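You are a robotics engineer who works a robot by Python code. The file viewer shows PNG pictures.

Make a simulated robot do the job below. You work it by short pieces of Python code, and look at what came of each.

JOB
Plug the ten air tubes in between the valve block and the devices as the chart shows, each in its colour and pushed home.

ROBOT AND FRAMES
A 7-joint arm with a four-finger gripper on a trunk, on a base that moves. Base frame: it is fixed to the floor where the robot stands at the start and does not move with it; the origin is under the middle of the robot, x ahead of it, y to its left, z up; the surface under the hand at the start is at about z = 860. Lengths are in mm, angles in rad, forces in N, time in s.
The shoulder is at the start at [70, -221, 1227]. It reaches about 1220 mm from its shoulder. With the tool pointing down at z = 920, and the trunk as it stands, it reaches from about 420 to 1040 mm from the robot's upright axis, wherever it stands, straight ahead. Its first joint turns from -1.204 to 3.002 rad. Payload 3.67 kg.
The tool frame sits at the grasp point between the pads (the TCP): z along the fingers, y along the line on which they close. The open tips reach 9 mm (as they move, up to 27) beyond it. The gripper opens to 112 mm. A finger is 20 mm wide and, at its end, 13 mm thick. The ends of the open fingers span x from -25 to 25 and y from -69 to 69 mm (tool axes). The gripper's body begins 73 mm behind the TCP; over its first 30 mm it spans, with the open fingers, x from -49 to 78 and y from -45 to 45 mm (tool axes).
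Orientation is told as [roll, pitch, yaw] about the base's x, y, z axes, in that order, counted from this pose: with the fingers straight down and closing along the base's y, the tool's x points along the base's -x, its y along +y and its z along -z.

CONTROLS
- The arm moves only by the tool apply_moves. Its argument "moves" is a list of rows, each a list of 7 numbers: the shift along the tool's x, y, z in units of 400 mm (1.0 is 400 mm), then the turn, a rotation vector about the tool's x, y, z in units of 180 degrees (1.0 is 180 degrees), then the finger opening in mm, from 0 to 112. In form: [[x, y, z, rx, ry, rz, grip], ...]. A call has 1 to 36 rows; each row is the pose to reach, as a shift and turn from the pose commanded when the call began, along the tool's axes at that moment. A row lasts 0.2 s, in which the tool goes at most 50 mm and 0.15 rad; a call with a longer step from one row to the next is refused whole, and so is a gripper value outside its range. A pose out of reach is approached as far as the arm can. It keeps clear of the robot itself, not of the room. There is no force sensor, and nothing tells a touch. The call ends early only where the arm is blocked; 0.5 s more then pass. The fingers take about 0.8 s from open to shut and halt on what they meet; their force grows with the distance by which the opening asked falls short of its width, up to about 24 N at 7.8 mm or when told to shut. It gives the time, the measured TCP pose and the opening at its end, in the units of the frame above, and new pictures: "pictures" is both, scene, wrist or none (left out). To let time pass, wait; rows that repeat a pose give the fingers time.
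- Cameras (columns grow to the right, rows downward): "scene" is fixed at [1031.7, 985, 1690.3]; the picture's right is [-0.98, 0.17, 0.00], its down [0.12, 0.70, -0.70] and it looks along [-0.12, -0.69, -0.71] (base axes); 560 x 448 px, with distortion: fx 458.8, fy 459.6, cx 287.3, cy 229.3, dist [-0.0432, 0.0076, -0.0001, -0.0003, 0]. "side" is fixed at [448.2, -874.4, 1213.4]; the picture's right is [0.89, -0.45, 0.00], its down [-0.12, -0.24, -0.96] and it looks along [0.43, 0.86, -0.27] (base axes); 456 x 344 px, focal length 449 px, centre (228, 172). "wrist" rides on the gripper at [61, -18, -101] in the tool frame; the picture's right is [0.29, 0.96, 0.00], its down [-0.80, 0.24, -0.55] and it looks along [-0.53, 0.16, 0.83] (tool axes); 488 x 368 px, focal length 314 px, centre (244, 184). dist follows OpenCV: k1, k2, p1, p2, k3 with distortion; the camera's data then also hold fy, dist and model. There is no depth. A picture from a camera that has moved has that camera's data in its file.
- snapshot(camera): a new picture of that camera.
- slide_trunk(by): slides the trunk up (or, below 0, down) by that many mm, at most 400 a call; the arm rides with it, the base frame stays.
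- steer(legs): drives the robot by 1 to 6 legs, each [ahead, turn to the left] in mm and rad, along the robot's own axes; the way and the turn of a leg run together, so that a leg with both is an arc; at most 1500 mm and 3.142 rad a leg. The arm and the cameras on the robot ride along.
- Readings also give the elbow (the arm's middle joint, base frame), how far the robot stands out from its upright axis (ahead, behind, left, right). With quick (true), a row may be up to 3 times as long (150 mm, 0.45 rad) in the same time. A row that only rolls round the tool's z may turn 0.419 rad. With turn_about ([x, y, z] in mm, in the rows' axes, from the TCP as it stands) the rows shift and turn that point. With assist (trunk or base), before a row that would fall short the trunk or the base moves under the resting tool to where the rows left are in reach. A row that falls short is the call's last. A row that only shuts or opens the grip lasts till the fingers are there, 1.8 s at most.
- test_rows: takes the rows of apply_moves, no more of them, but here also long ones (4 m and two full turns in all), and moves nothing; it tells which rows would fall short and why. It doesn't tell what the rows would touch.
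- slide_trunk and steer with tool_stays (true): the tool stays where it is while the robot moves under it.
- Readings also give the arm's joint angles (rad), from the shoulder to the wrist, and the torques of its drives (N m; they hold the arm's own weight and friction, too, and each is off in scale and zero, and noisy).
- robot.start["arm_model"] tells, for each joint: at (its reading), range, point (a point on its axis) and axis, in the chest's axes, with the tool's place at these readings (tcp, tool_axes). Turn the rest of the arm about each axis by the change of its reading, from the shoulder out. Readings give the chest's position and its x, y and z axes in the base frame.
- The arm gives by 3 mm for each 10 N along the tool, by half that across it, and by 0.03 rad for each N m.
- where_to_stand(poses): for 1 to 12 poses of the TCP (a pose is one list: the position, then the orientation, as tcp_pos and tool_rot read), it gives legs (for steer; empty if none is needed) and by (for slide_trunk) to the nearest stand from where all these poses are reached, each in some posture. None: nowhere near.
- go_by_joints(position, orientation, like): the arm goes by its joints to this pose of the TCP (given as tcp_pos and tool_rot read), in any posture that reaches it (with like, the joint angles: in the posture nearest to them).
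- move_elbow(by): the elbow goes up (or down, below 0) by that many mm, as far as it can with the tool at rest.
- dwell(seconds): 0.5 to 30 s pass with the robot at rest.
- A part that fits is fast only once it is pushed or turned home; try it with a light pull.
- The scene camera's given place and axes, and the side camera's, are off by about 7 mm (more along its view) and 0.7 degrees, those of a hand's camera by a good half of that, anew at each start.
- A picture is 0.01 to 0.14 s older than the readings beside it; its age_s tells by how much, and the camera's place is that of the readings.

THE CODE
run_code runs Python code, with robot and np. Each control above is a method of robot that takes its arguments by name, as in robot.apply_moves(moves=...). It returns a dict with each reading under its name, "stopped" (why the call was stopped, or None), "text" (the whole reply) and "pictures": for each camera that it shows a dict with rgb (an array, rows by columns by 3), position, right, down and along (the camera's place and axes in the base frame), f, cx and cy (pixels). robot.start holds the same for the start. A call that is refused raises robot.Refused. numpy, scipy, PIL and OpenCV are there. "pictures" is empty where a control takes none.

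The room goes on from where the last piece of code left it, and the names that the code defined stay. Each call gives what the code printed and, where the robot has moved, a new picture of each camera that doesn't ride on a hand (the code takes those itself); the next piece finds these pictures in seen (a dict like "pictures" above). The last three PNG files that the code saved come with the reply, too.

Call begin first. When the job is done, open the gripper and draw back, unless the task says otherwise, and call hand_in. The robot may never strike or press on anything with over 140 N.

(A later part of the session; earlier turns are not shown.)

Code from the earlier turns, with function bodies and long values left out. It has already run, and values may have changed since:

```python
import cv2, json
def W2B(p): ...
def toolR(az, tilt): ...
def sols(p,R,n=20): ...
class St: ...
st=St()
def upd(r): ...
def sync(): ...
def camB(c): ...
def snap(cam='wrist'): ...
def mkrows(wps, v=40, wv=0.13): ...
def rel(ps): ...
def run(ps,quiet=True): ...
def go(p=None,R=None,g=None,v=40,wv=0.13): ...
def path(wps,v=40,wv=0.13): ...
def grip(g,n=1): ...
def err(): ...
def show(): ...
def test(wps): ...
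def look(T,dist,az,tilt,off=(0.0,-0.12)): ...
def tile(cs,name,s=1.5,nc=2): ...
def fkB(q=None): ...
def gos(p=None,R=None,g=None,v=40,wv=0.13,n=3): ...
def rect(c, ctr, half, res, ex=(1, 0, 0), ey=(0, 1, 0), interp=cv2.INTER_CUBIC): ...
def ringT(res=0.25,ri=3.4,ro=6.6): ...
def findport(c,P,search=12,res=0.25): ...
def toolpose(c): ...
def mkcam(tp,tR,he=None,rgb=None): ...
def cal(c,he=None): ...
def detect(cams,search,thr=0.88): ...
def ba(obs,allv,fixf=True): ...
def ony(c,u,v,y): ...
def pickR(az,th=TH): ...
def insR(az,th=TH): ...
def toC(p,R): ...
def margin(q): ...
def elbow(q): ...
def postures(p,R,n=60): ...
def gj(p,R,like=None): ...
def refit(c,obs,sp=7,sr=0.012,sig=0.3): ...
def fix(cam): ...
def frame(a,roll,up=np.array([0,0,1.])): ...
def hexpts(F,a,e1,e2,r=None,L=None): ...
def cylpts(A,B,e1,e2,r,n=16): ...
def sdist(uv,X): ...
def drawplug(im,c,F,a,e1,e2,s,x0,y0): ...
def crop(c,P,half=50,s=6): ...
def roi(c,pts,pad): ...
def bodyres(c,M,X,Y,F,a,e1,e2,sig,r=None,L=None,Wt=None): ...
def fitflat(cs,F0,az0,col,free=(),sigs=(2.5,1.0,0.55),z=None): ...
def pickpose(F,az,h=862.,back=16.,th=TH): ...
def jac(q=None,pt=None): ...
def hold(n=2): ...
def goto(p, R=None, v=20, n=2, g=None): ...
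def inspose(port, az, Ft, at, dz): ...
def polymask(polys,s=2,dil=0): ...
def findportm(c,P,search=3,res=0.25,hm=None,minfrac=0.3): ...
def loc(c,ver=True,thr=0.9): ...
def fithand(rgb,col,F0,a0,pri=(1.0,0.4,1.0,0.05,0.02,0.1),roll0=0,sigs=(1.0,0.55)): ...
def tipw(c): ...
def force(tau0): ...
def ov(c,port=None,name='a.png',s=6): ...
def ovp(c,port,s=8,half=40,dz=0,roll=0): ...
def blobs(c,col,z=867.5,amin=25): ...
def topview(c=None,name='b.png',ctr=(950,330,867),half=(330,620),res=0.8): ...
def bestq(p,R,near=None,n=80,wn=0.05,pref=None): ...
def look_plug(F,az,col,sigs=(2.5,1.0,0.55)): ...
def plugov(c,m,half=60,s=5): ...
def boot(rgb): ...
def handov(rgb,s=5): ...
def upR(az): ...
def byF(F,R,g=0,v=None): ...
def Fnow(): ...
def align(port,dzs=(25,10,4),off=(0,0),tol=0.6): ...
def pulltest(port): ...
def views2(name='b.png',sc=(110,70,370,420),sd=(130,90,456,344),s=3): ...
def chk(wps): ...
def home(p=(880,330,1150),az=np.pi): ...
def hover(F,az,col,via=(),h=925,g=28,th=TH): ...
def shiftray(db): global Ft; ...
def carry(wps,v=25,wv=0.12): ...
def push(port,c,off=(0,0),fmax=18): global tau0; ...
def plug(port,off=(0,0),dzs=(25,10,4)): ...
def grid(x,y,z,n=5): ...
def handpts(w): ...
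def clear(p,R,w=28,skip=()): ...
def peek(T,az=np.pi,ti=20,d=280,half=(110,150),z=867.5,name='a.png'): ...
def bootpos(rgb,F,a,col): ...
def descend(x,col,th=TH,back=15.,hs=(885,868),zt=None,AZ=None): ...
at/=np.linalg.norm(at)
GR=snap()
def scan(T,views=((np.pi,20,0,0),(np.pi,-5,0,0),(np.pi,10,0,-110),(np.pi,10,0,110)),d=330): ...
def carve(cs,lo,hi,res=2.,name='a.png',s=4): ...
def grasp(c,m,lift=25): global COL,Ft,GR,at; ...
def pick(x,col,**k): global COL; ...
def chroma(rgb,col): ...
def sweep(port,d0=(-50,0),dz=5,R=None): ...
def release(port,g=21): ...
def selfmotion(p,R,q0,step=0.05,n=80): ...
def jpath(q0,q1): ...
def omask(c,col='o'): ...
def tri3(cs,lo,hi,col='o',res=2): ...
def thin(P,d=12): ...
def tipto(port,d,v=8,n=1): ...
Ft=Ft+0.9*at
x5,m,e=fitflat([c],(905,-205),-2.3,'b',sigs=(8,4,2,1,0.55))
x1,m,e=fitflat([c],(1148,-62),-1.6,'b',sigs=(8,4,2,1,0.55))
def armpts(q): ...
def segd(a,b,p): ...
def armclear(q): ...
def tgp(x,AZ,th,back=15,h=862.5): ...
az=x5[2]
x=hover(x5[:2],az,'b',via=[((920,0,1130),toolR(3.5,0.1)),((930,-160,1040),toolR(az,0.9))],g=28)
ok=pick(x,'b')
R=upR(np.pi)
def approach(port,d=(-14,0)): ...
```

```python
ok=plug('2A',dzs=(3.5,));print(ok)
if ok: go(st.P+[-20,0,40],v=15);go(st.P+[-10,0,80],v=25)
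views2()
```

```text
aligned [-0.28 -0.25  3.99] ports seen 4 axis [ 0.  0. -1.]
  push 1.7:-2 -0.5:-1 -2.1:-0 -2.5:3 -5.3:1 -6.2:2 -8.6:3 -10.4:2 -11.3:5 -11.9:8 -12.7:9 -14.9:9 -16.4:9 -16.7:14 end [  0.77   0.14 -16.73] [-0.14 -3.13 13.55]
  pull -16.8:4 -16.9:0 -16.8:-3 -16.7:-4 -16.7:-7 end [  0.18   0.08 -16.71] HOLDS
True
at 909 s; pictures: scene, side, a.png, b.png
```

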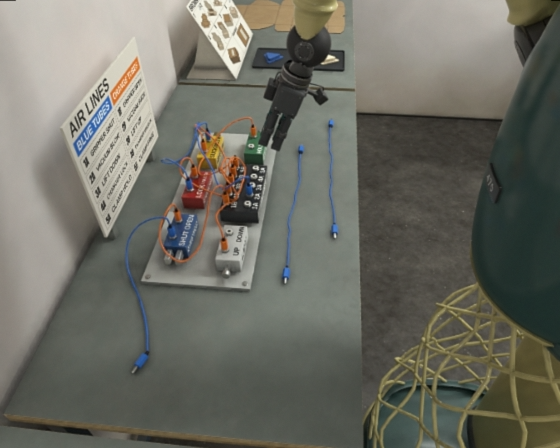

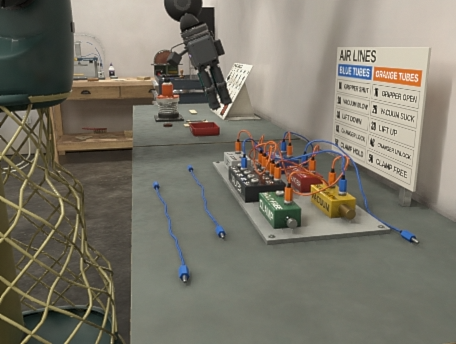

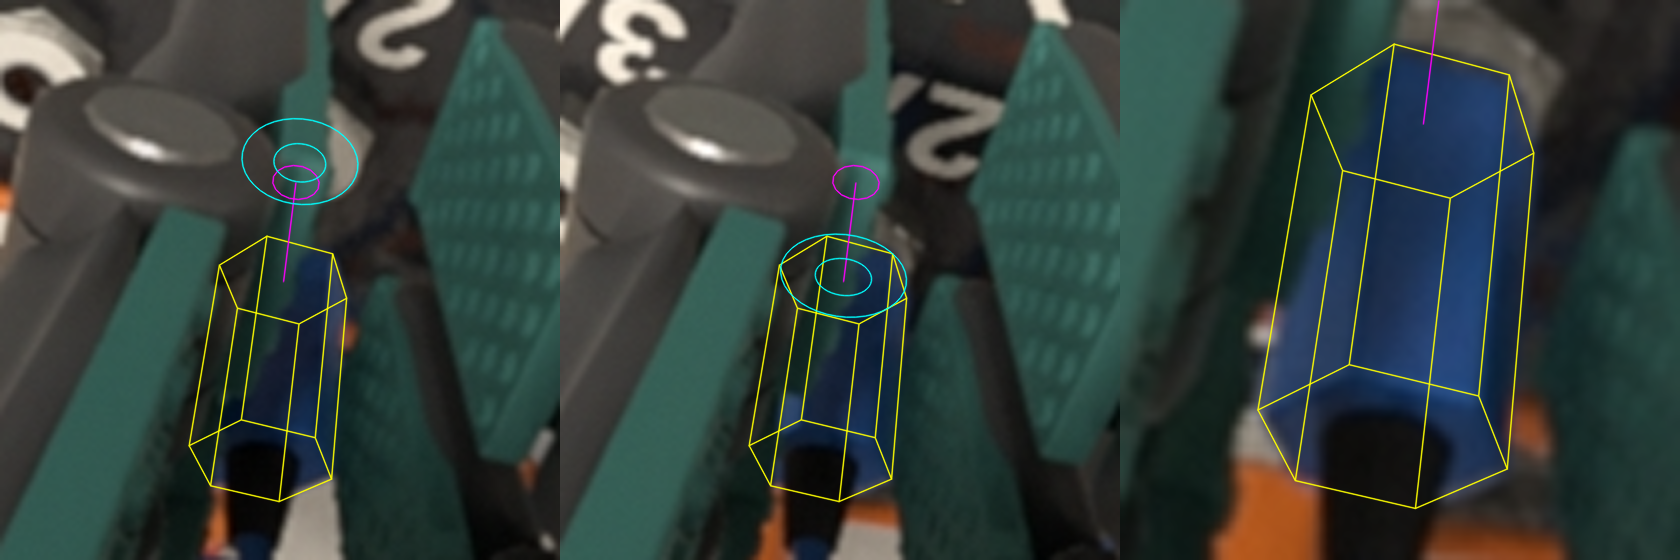

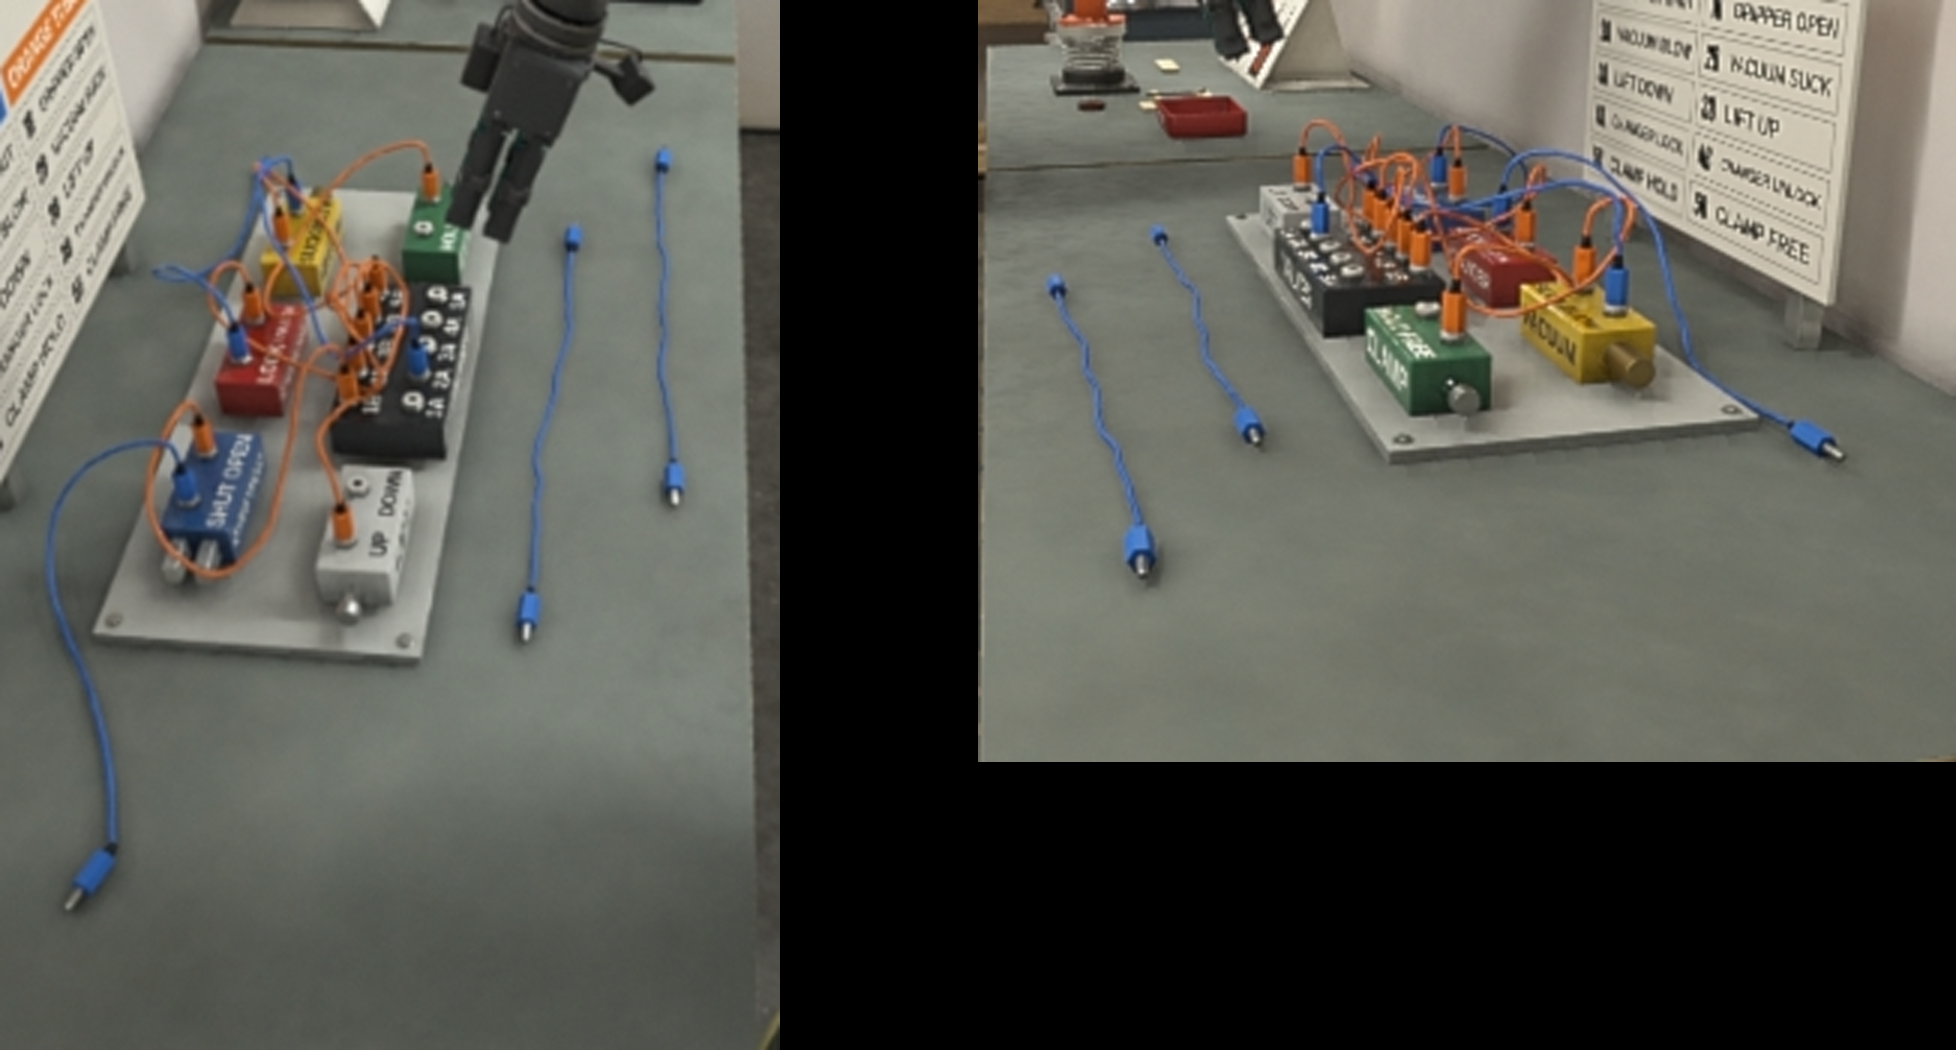

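```python
go(st.P+[0,0,40],g=28,v=30)
AZ=-1.63;th=np.radians(24)
p,R_=tgp(x1,AZ,th,h=940)
wps=[((1000,80,1200),toolR(3.9,0.2),28),((1130,-40,1110),toolR(4.55,0.75),28),(p,R_,28)]
if chk(wps+[(p-[0,0,78],R_,28)]):
    path(wps,v=30);hold(2);show();print(elbow(st.q),armclear(st.q))
    c,x,m,e=look_plug(x1[:2],x1[2],'b',(4,2,1,0.55));print(x[:3],e)
    tile([c['rgb'],cv2.resize(plugov(c,m),(368,368))],'w.png',1.8,2);views2()
```

```text
t 915.3 p [1149.96  -21.89  974.1 ] err [0.26 1.02 1.3 ] [-0.18 -1.62  1.86] w 27.9 q [ 1.67  0.12 -0.45  1.07 -1.08 -0.84 -0.8 ]
[ 884.88  385.06 1401.82] (array([1161.,  180., 1065.]), [('BLOW', 102), ('SUCK', 119), ('UNLOCK', 163)])
[1150.73  -49.85   -1.56] 0.1812551324404085
at 915 s; pictures: scene, side, w.png, b.png
```

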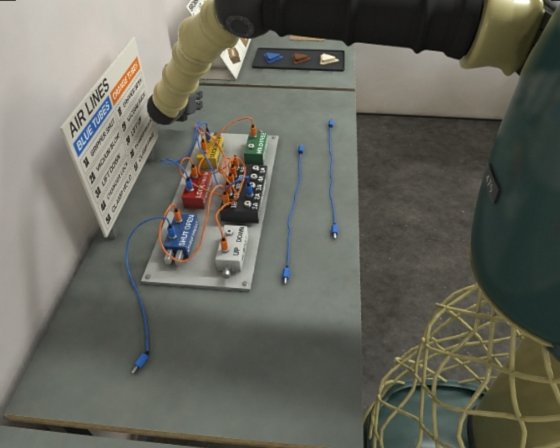

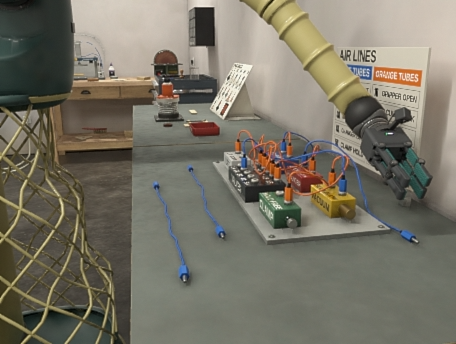

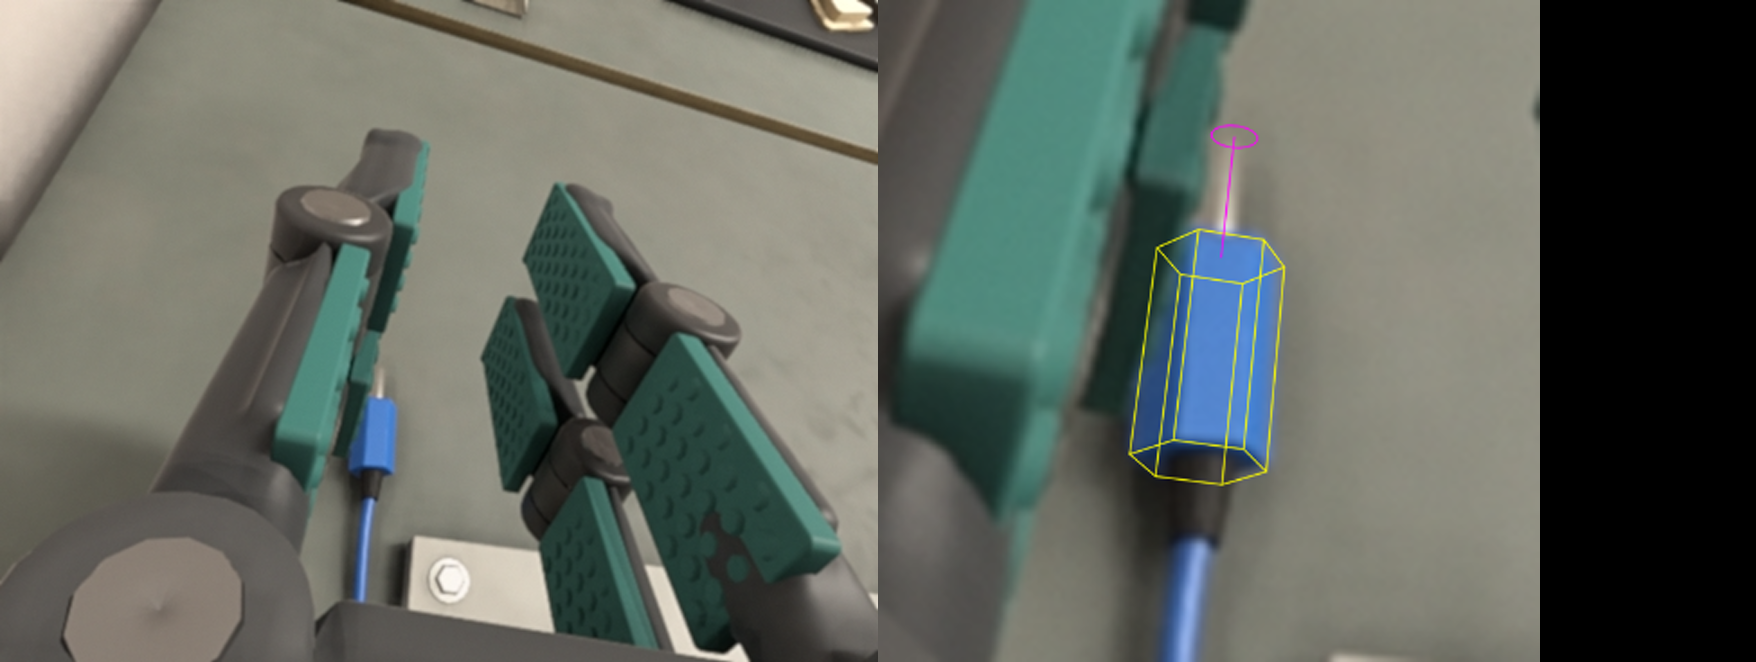

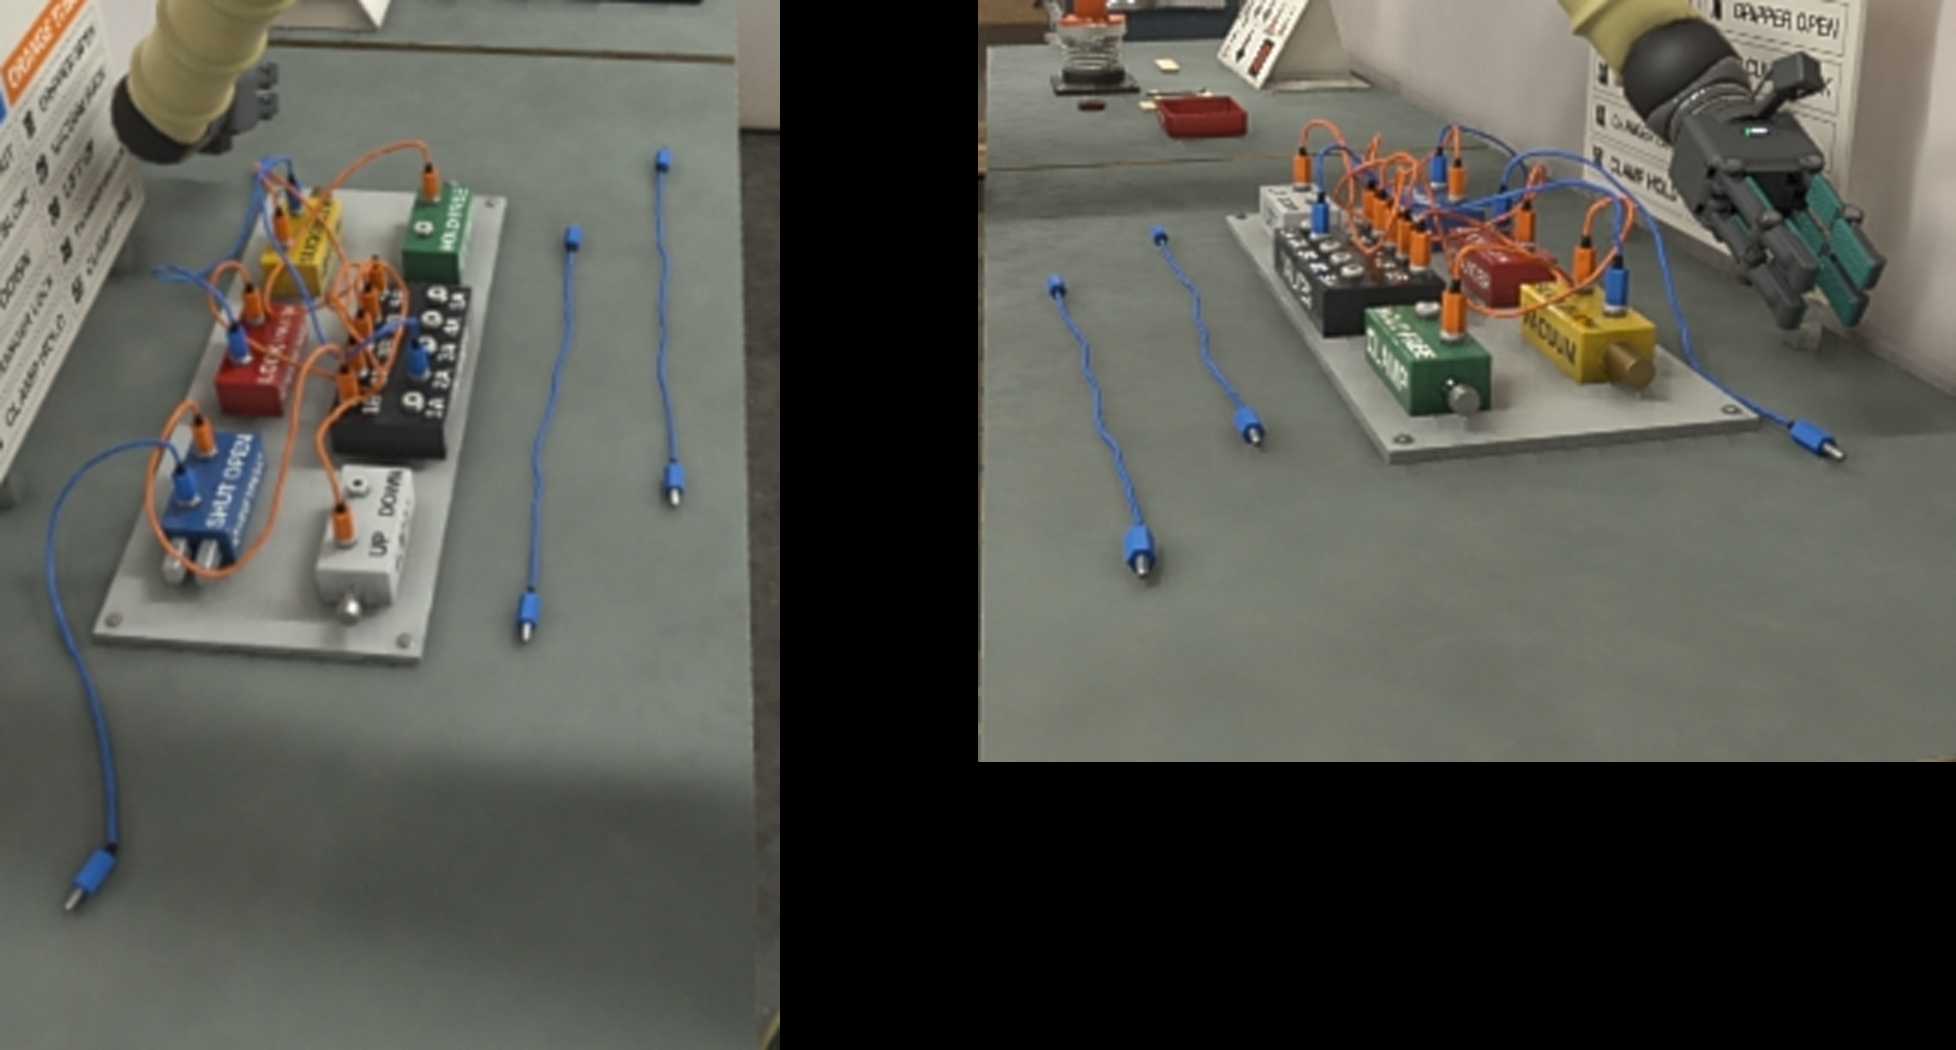

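```python
x=x1.copy()
gos(*tgp(x,AZ,th,h=890),v=10);show();print(armclear(st.q),clear(st.p,st.R,28))
c,x,m,e=look_plug(x[:2],x[2],'b',(4,2,1,0.55));print(x[:3],e)
tile([c['rgb'],cv2.resize(plugov(c,m),(368,368))],'w.png',1.8,2);views2(sc=(130,80,280,230),sd=(280,100,440,250),s=6)
```

```text
t 917.0 p [1148.85  -21.26  922.1 ] err [-0.85  1.65 -0.7 ] [-0.18 -1.62  1.86] w 27.7 q [ 1.58  0.13 -0.44  0.98 -1.06 -0.85 -0.79]
(array([1159.,  180., 1014.]), [('BLOW', 79), ('SUCK', 89), ('UNLOCK', 127)]) [('vac', 16.4), ('BLOW', 23.5), ('chart', 27.1)]
[1151.01  -50.07   -1.54] 0.10295316983367363
at 917 s; pictures: scene, side, w.png, b.png
```

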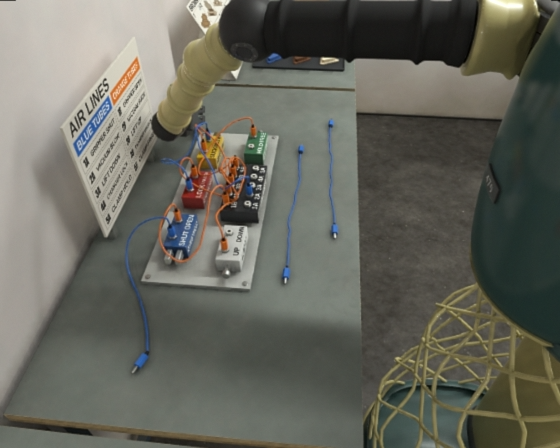

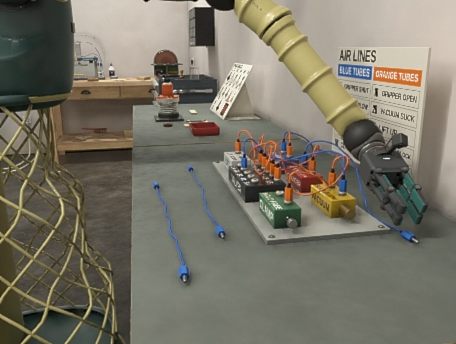

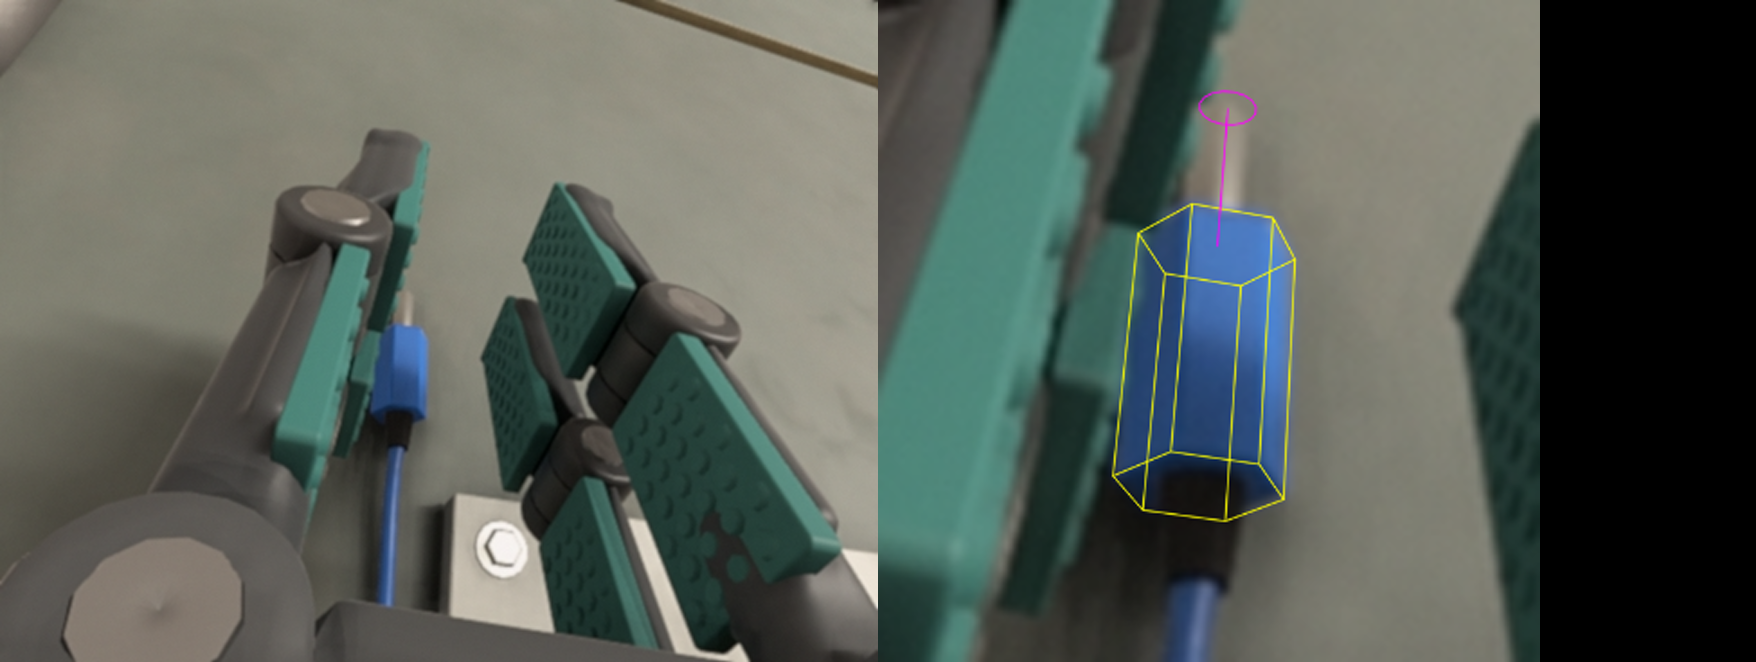

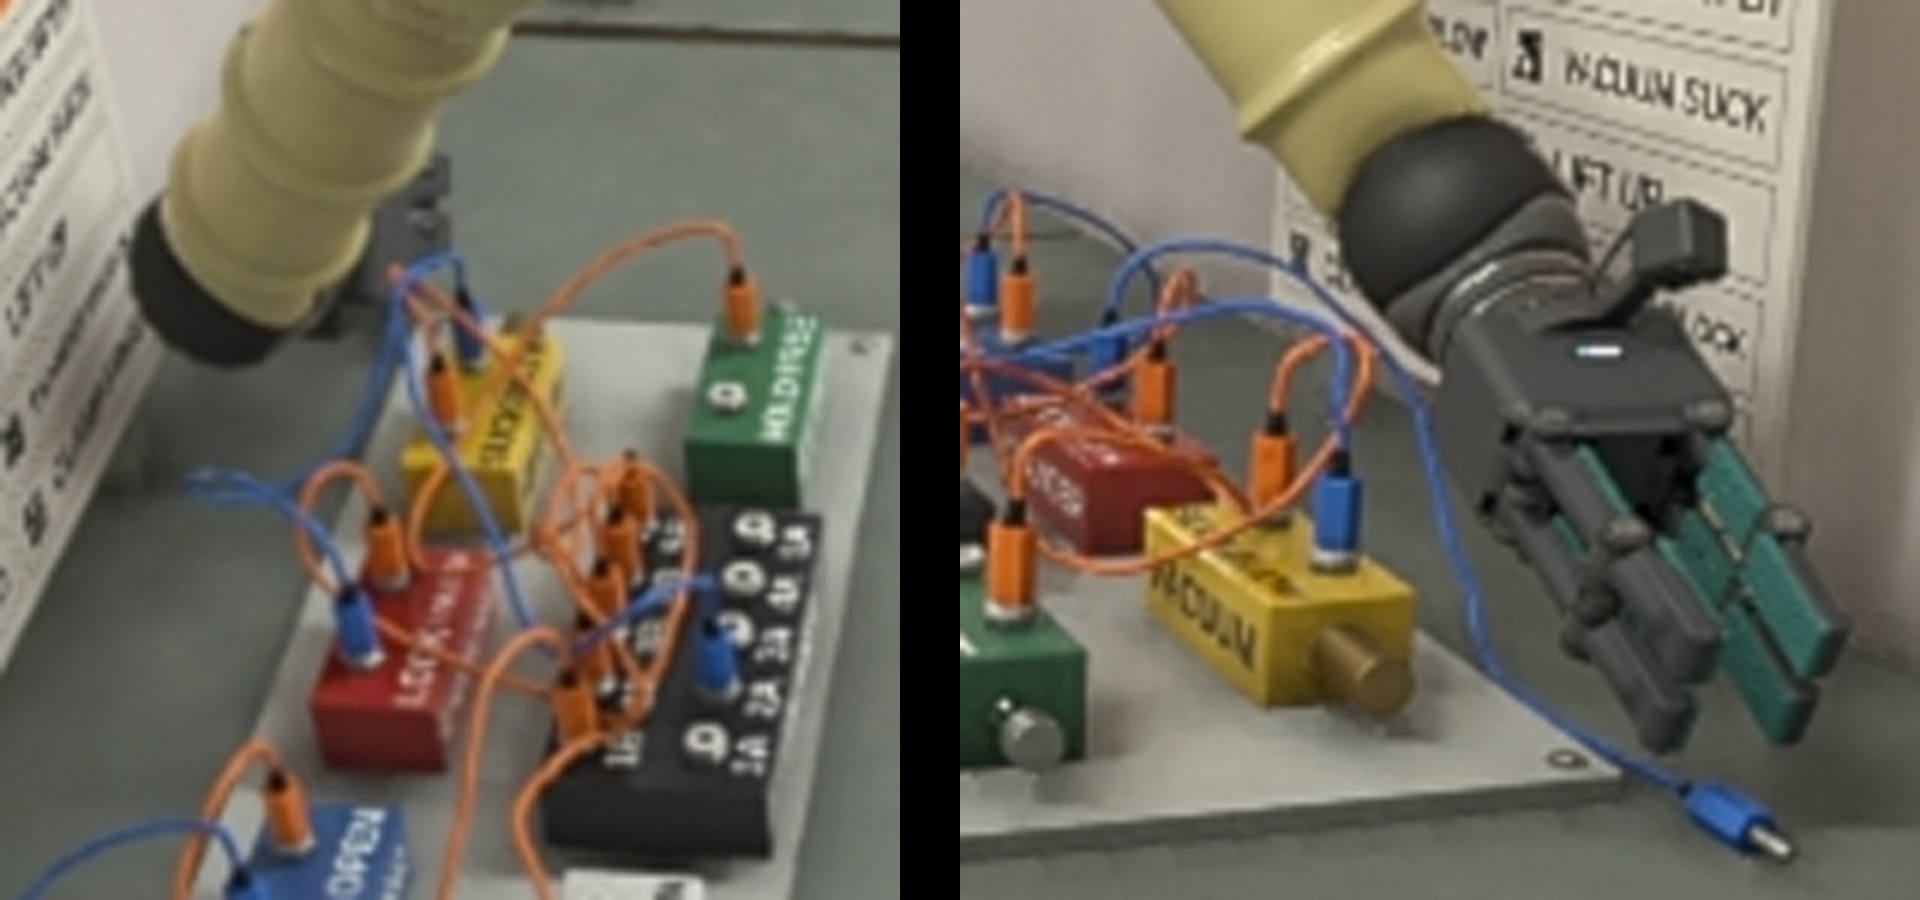

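```python
ok=pick(x,'b',AZ=AZ,th=th,hs=(878,868));print(ok)
if ok:
    R=upR(np.pi)
    wps=[byF((1148,-35,1000),toolR(4.65,1.05)),byF((1105,25,1130),toolR(4.35,0.5)),byF((1020,140,1210),upR(3.6)),byF((985,240,1170),R),byF((925,261,1060),R)]
    print(carry(wps,v=22))
```

```text
clearance [('plate', 4.9), ('vac', 15.4), ('chart', 24.3)]
  h 878 [1152.05  -49.73   -1.53] e 0.07 in tool [-28.01  -2.78  42.2 ]
  h 868 [1150.95  -49.59   -1.53] e 0.09 in tool [-18.97  -1.47  38.8 ]
  low K 862.0/862.2 [1151.34  -49.32   -1.53] e 0.09 in tool [-14.46  -0.9   35.17] dt [-0.04 -0.01]
  low K 862.3/862.4 [1151.95  -49.89   -1.53] e 0.10 in tool [-14.46  -1.81  35.64] dt [ 0.05 -0.18]
  Ft [-14.42   0.    35.74] [ 0.4  -0.1   0.91] width 15.9 boot before/after [26.  35.6] [24.6 34.7]
True
t 931.5 p [ 898.74  261.92 1087.2 ] err [1.35 0.92 0.31] [0.91 5.03 4.2 ] w 15.9 q [ 2.53  0.41 -0.27  2.26 -0.16  0.2  -0.33]
  elbow [ 672.48  247.71 1750.97]
  loc DOWN(0.1,-1.4|1.0) 4A(0.2,-0.9|0.5) 3A(0.1,-1.0|1.0) 1A(0.1,-1.1|1.0) corr [-0.3   0.76  0.45] res 0.11
True
at 932 s; pictures: scene, side, a.png, w.png, b.png
```

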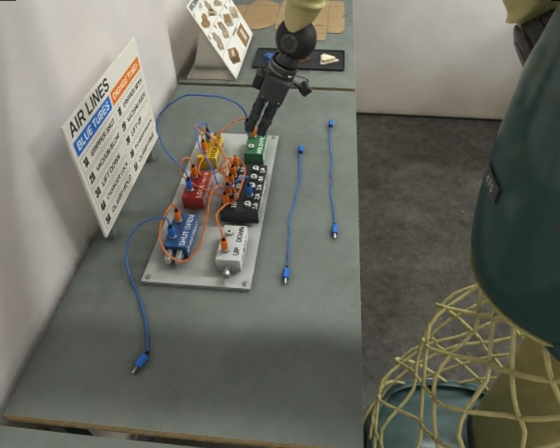

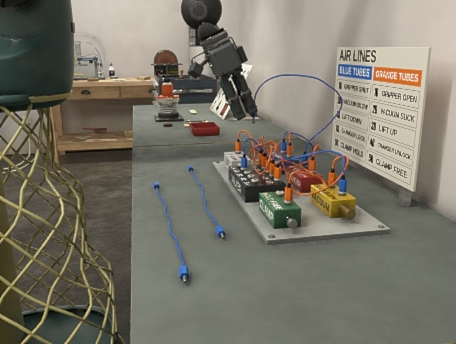

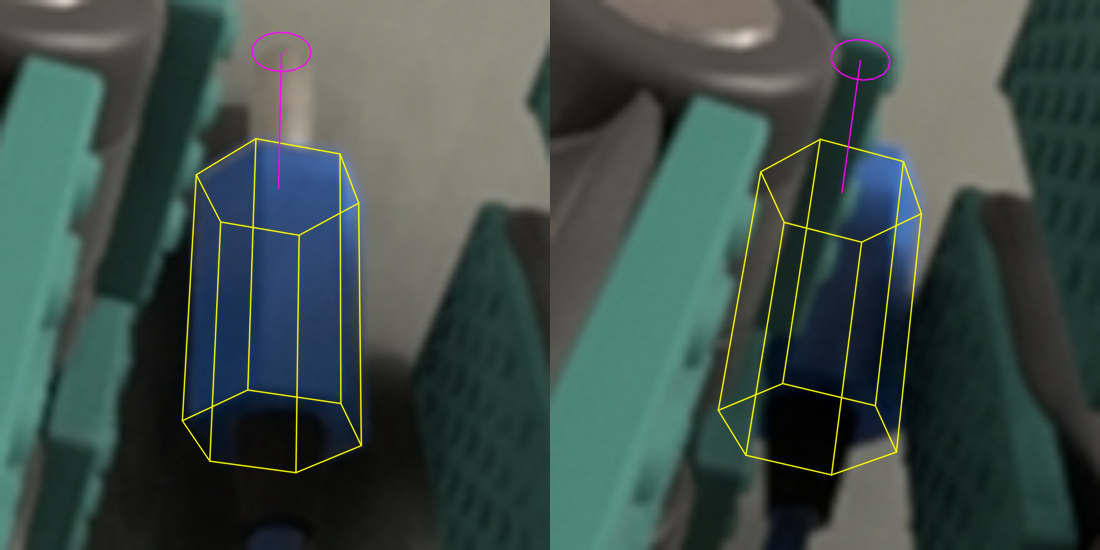

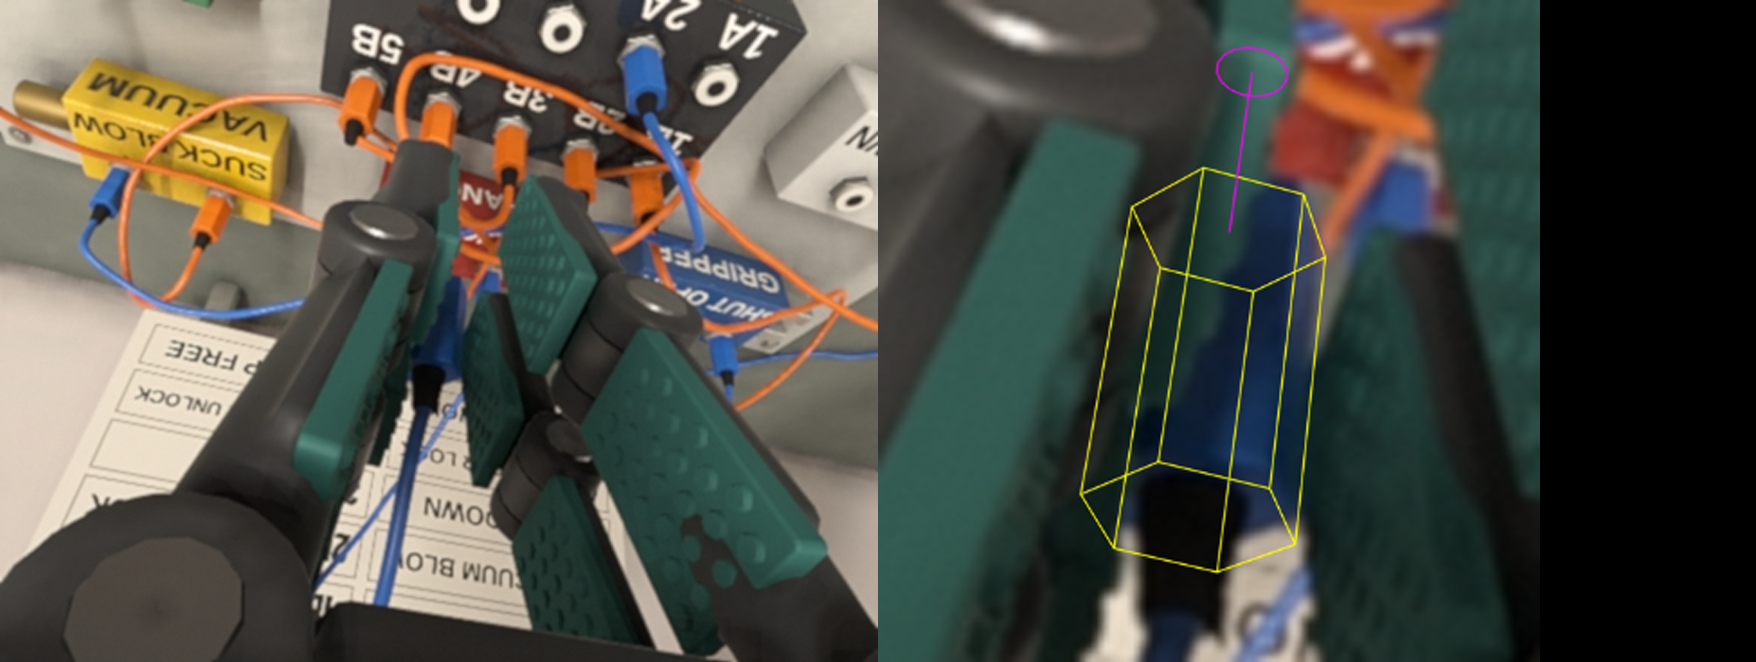

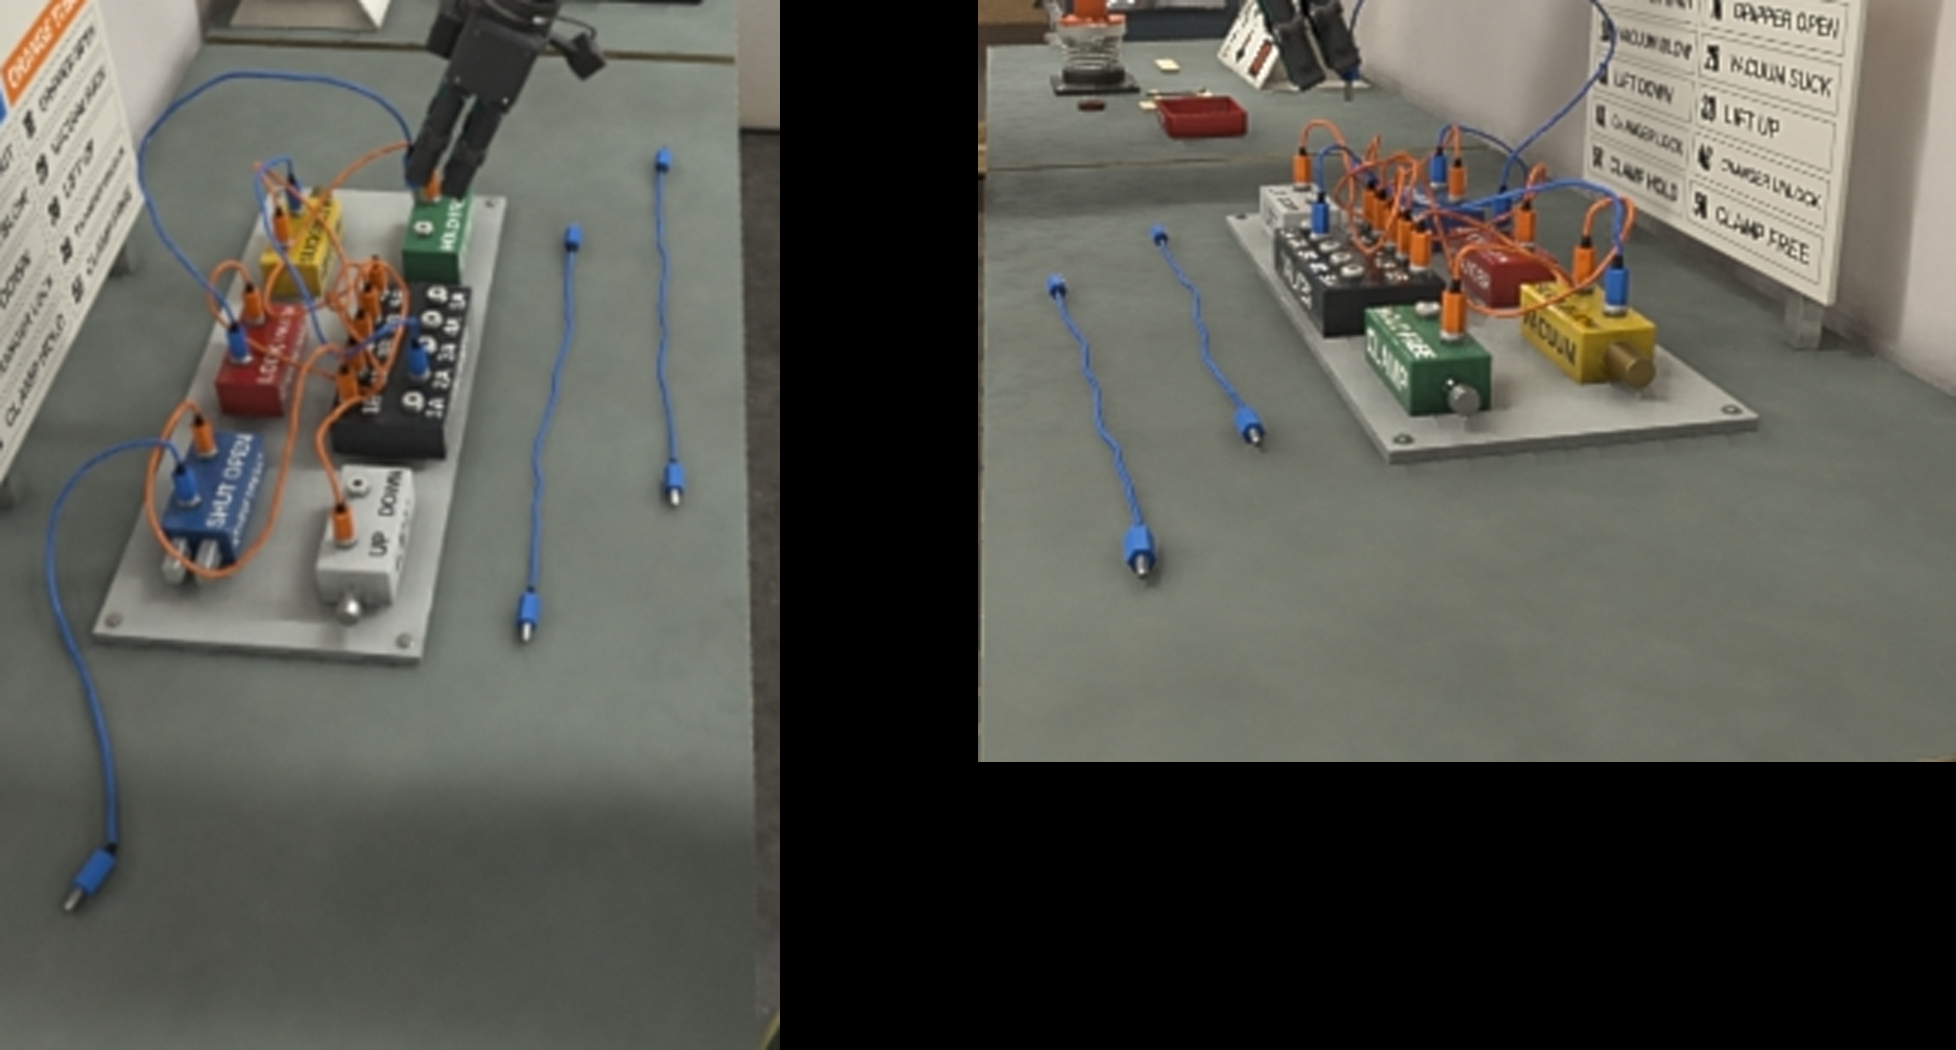

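```python
Ft=Ft+1.5*at;GR['w']=st.w
approach('4A',(-16,0))
```

```text
boot [26.1 35.5] [24.6 34.7]
at 937 s; pictures: scene, side, w.png, b.png
```

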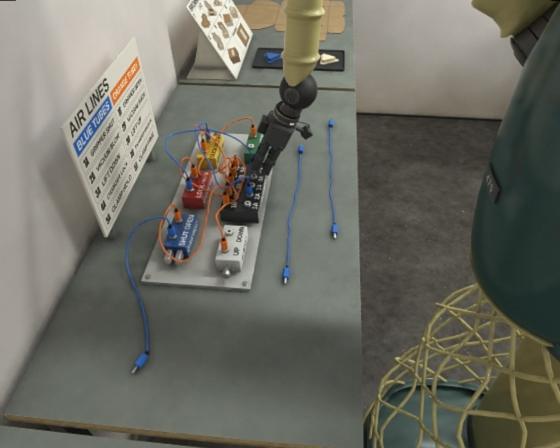

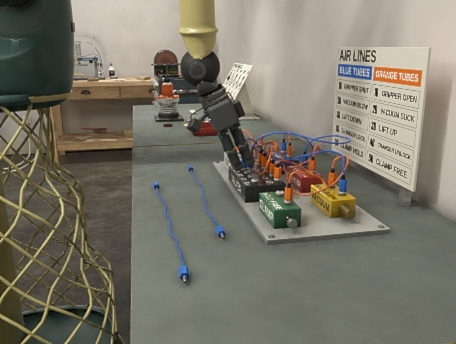

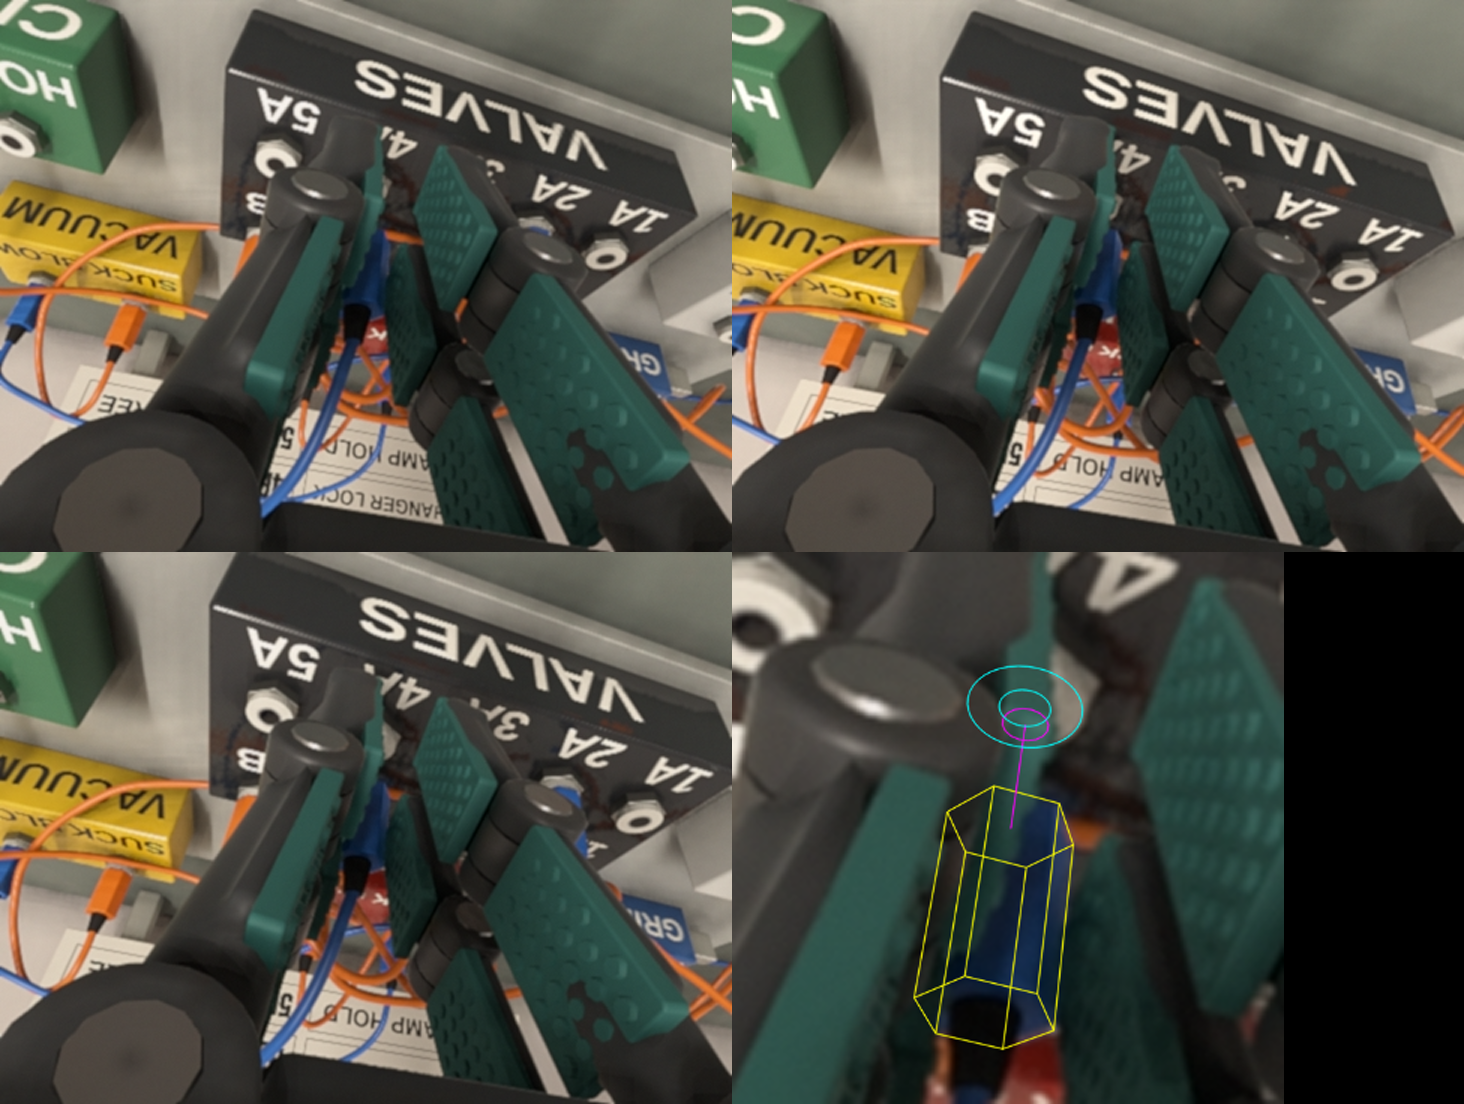

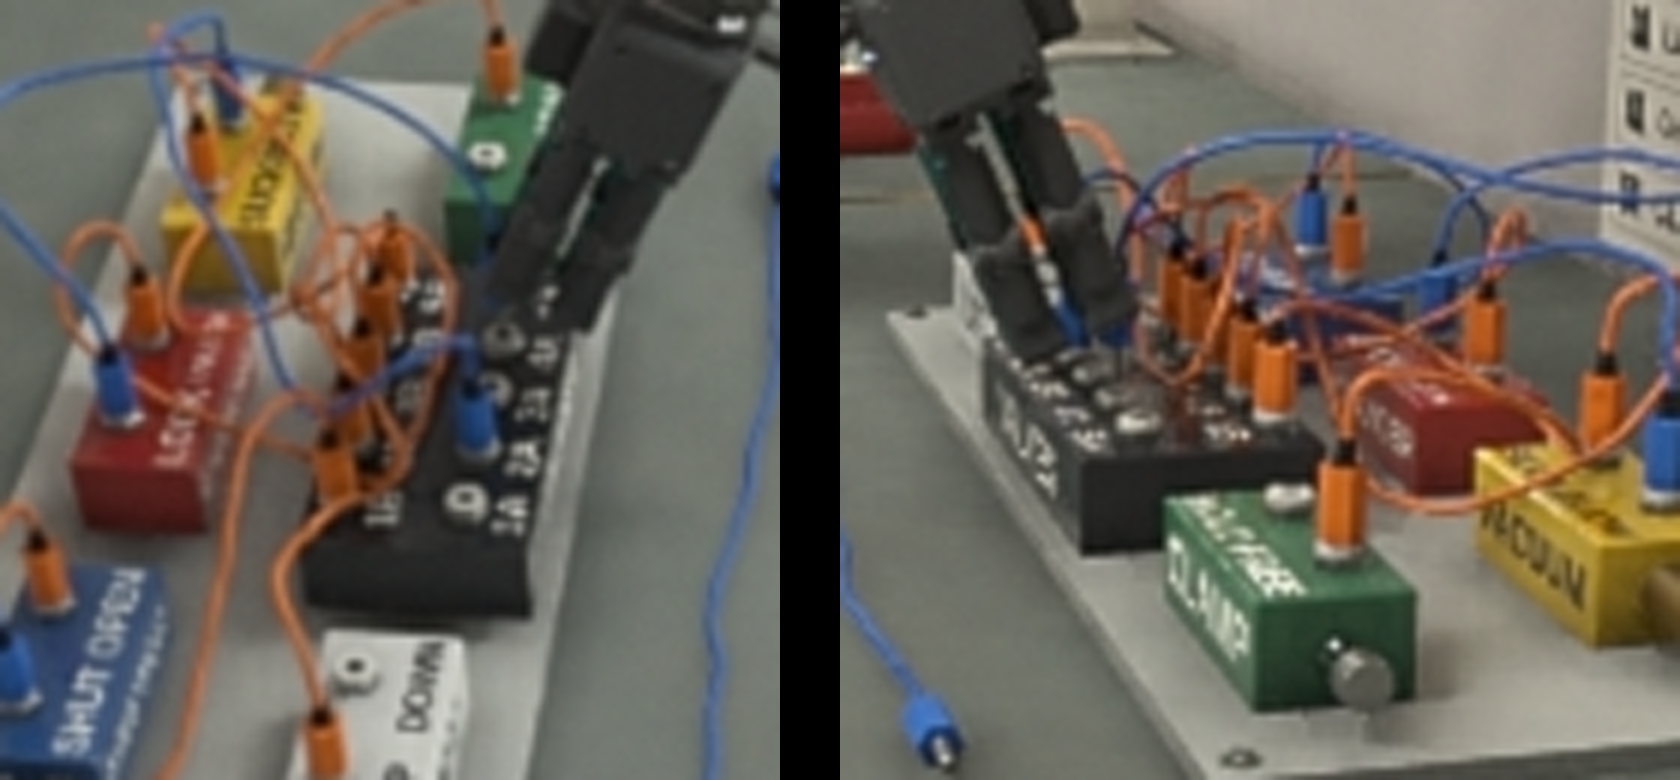

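```python
ok=plug('4A',dzs=(3.5,));print(ok)
if ok: go(st.P+[-25,0,40],v=15);go(st.P+[-15,0,80],v=25)
views2()
```

```text
aligned [ 0.17 -0.04  3.77] ports seen 2 axis [-0.01  0.   -1.  ]
  push 2.2:-2 -0.1:-1 -2.3:-2 -4.0:0 -4.8:0 -6.0:0 -8.7:1 -10.2:0 -10.7:4 -11.9:7 -12.4:7 -15.6:4 -16.8:7 -16.7:9 -16.7:11 -16.6:13 end [ -0.64  -0.41 -16.59] [ 0.76 -0.05 13.11]
  pull -16.9:9 -16.9:7 -16.9:-2 -16.9:-3 -16.8:-8 end [ -0.7   -0.06 -16.78] HOLDS
True
at 958 s; pictures: scene, side, a.png, b.png
```

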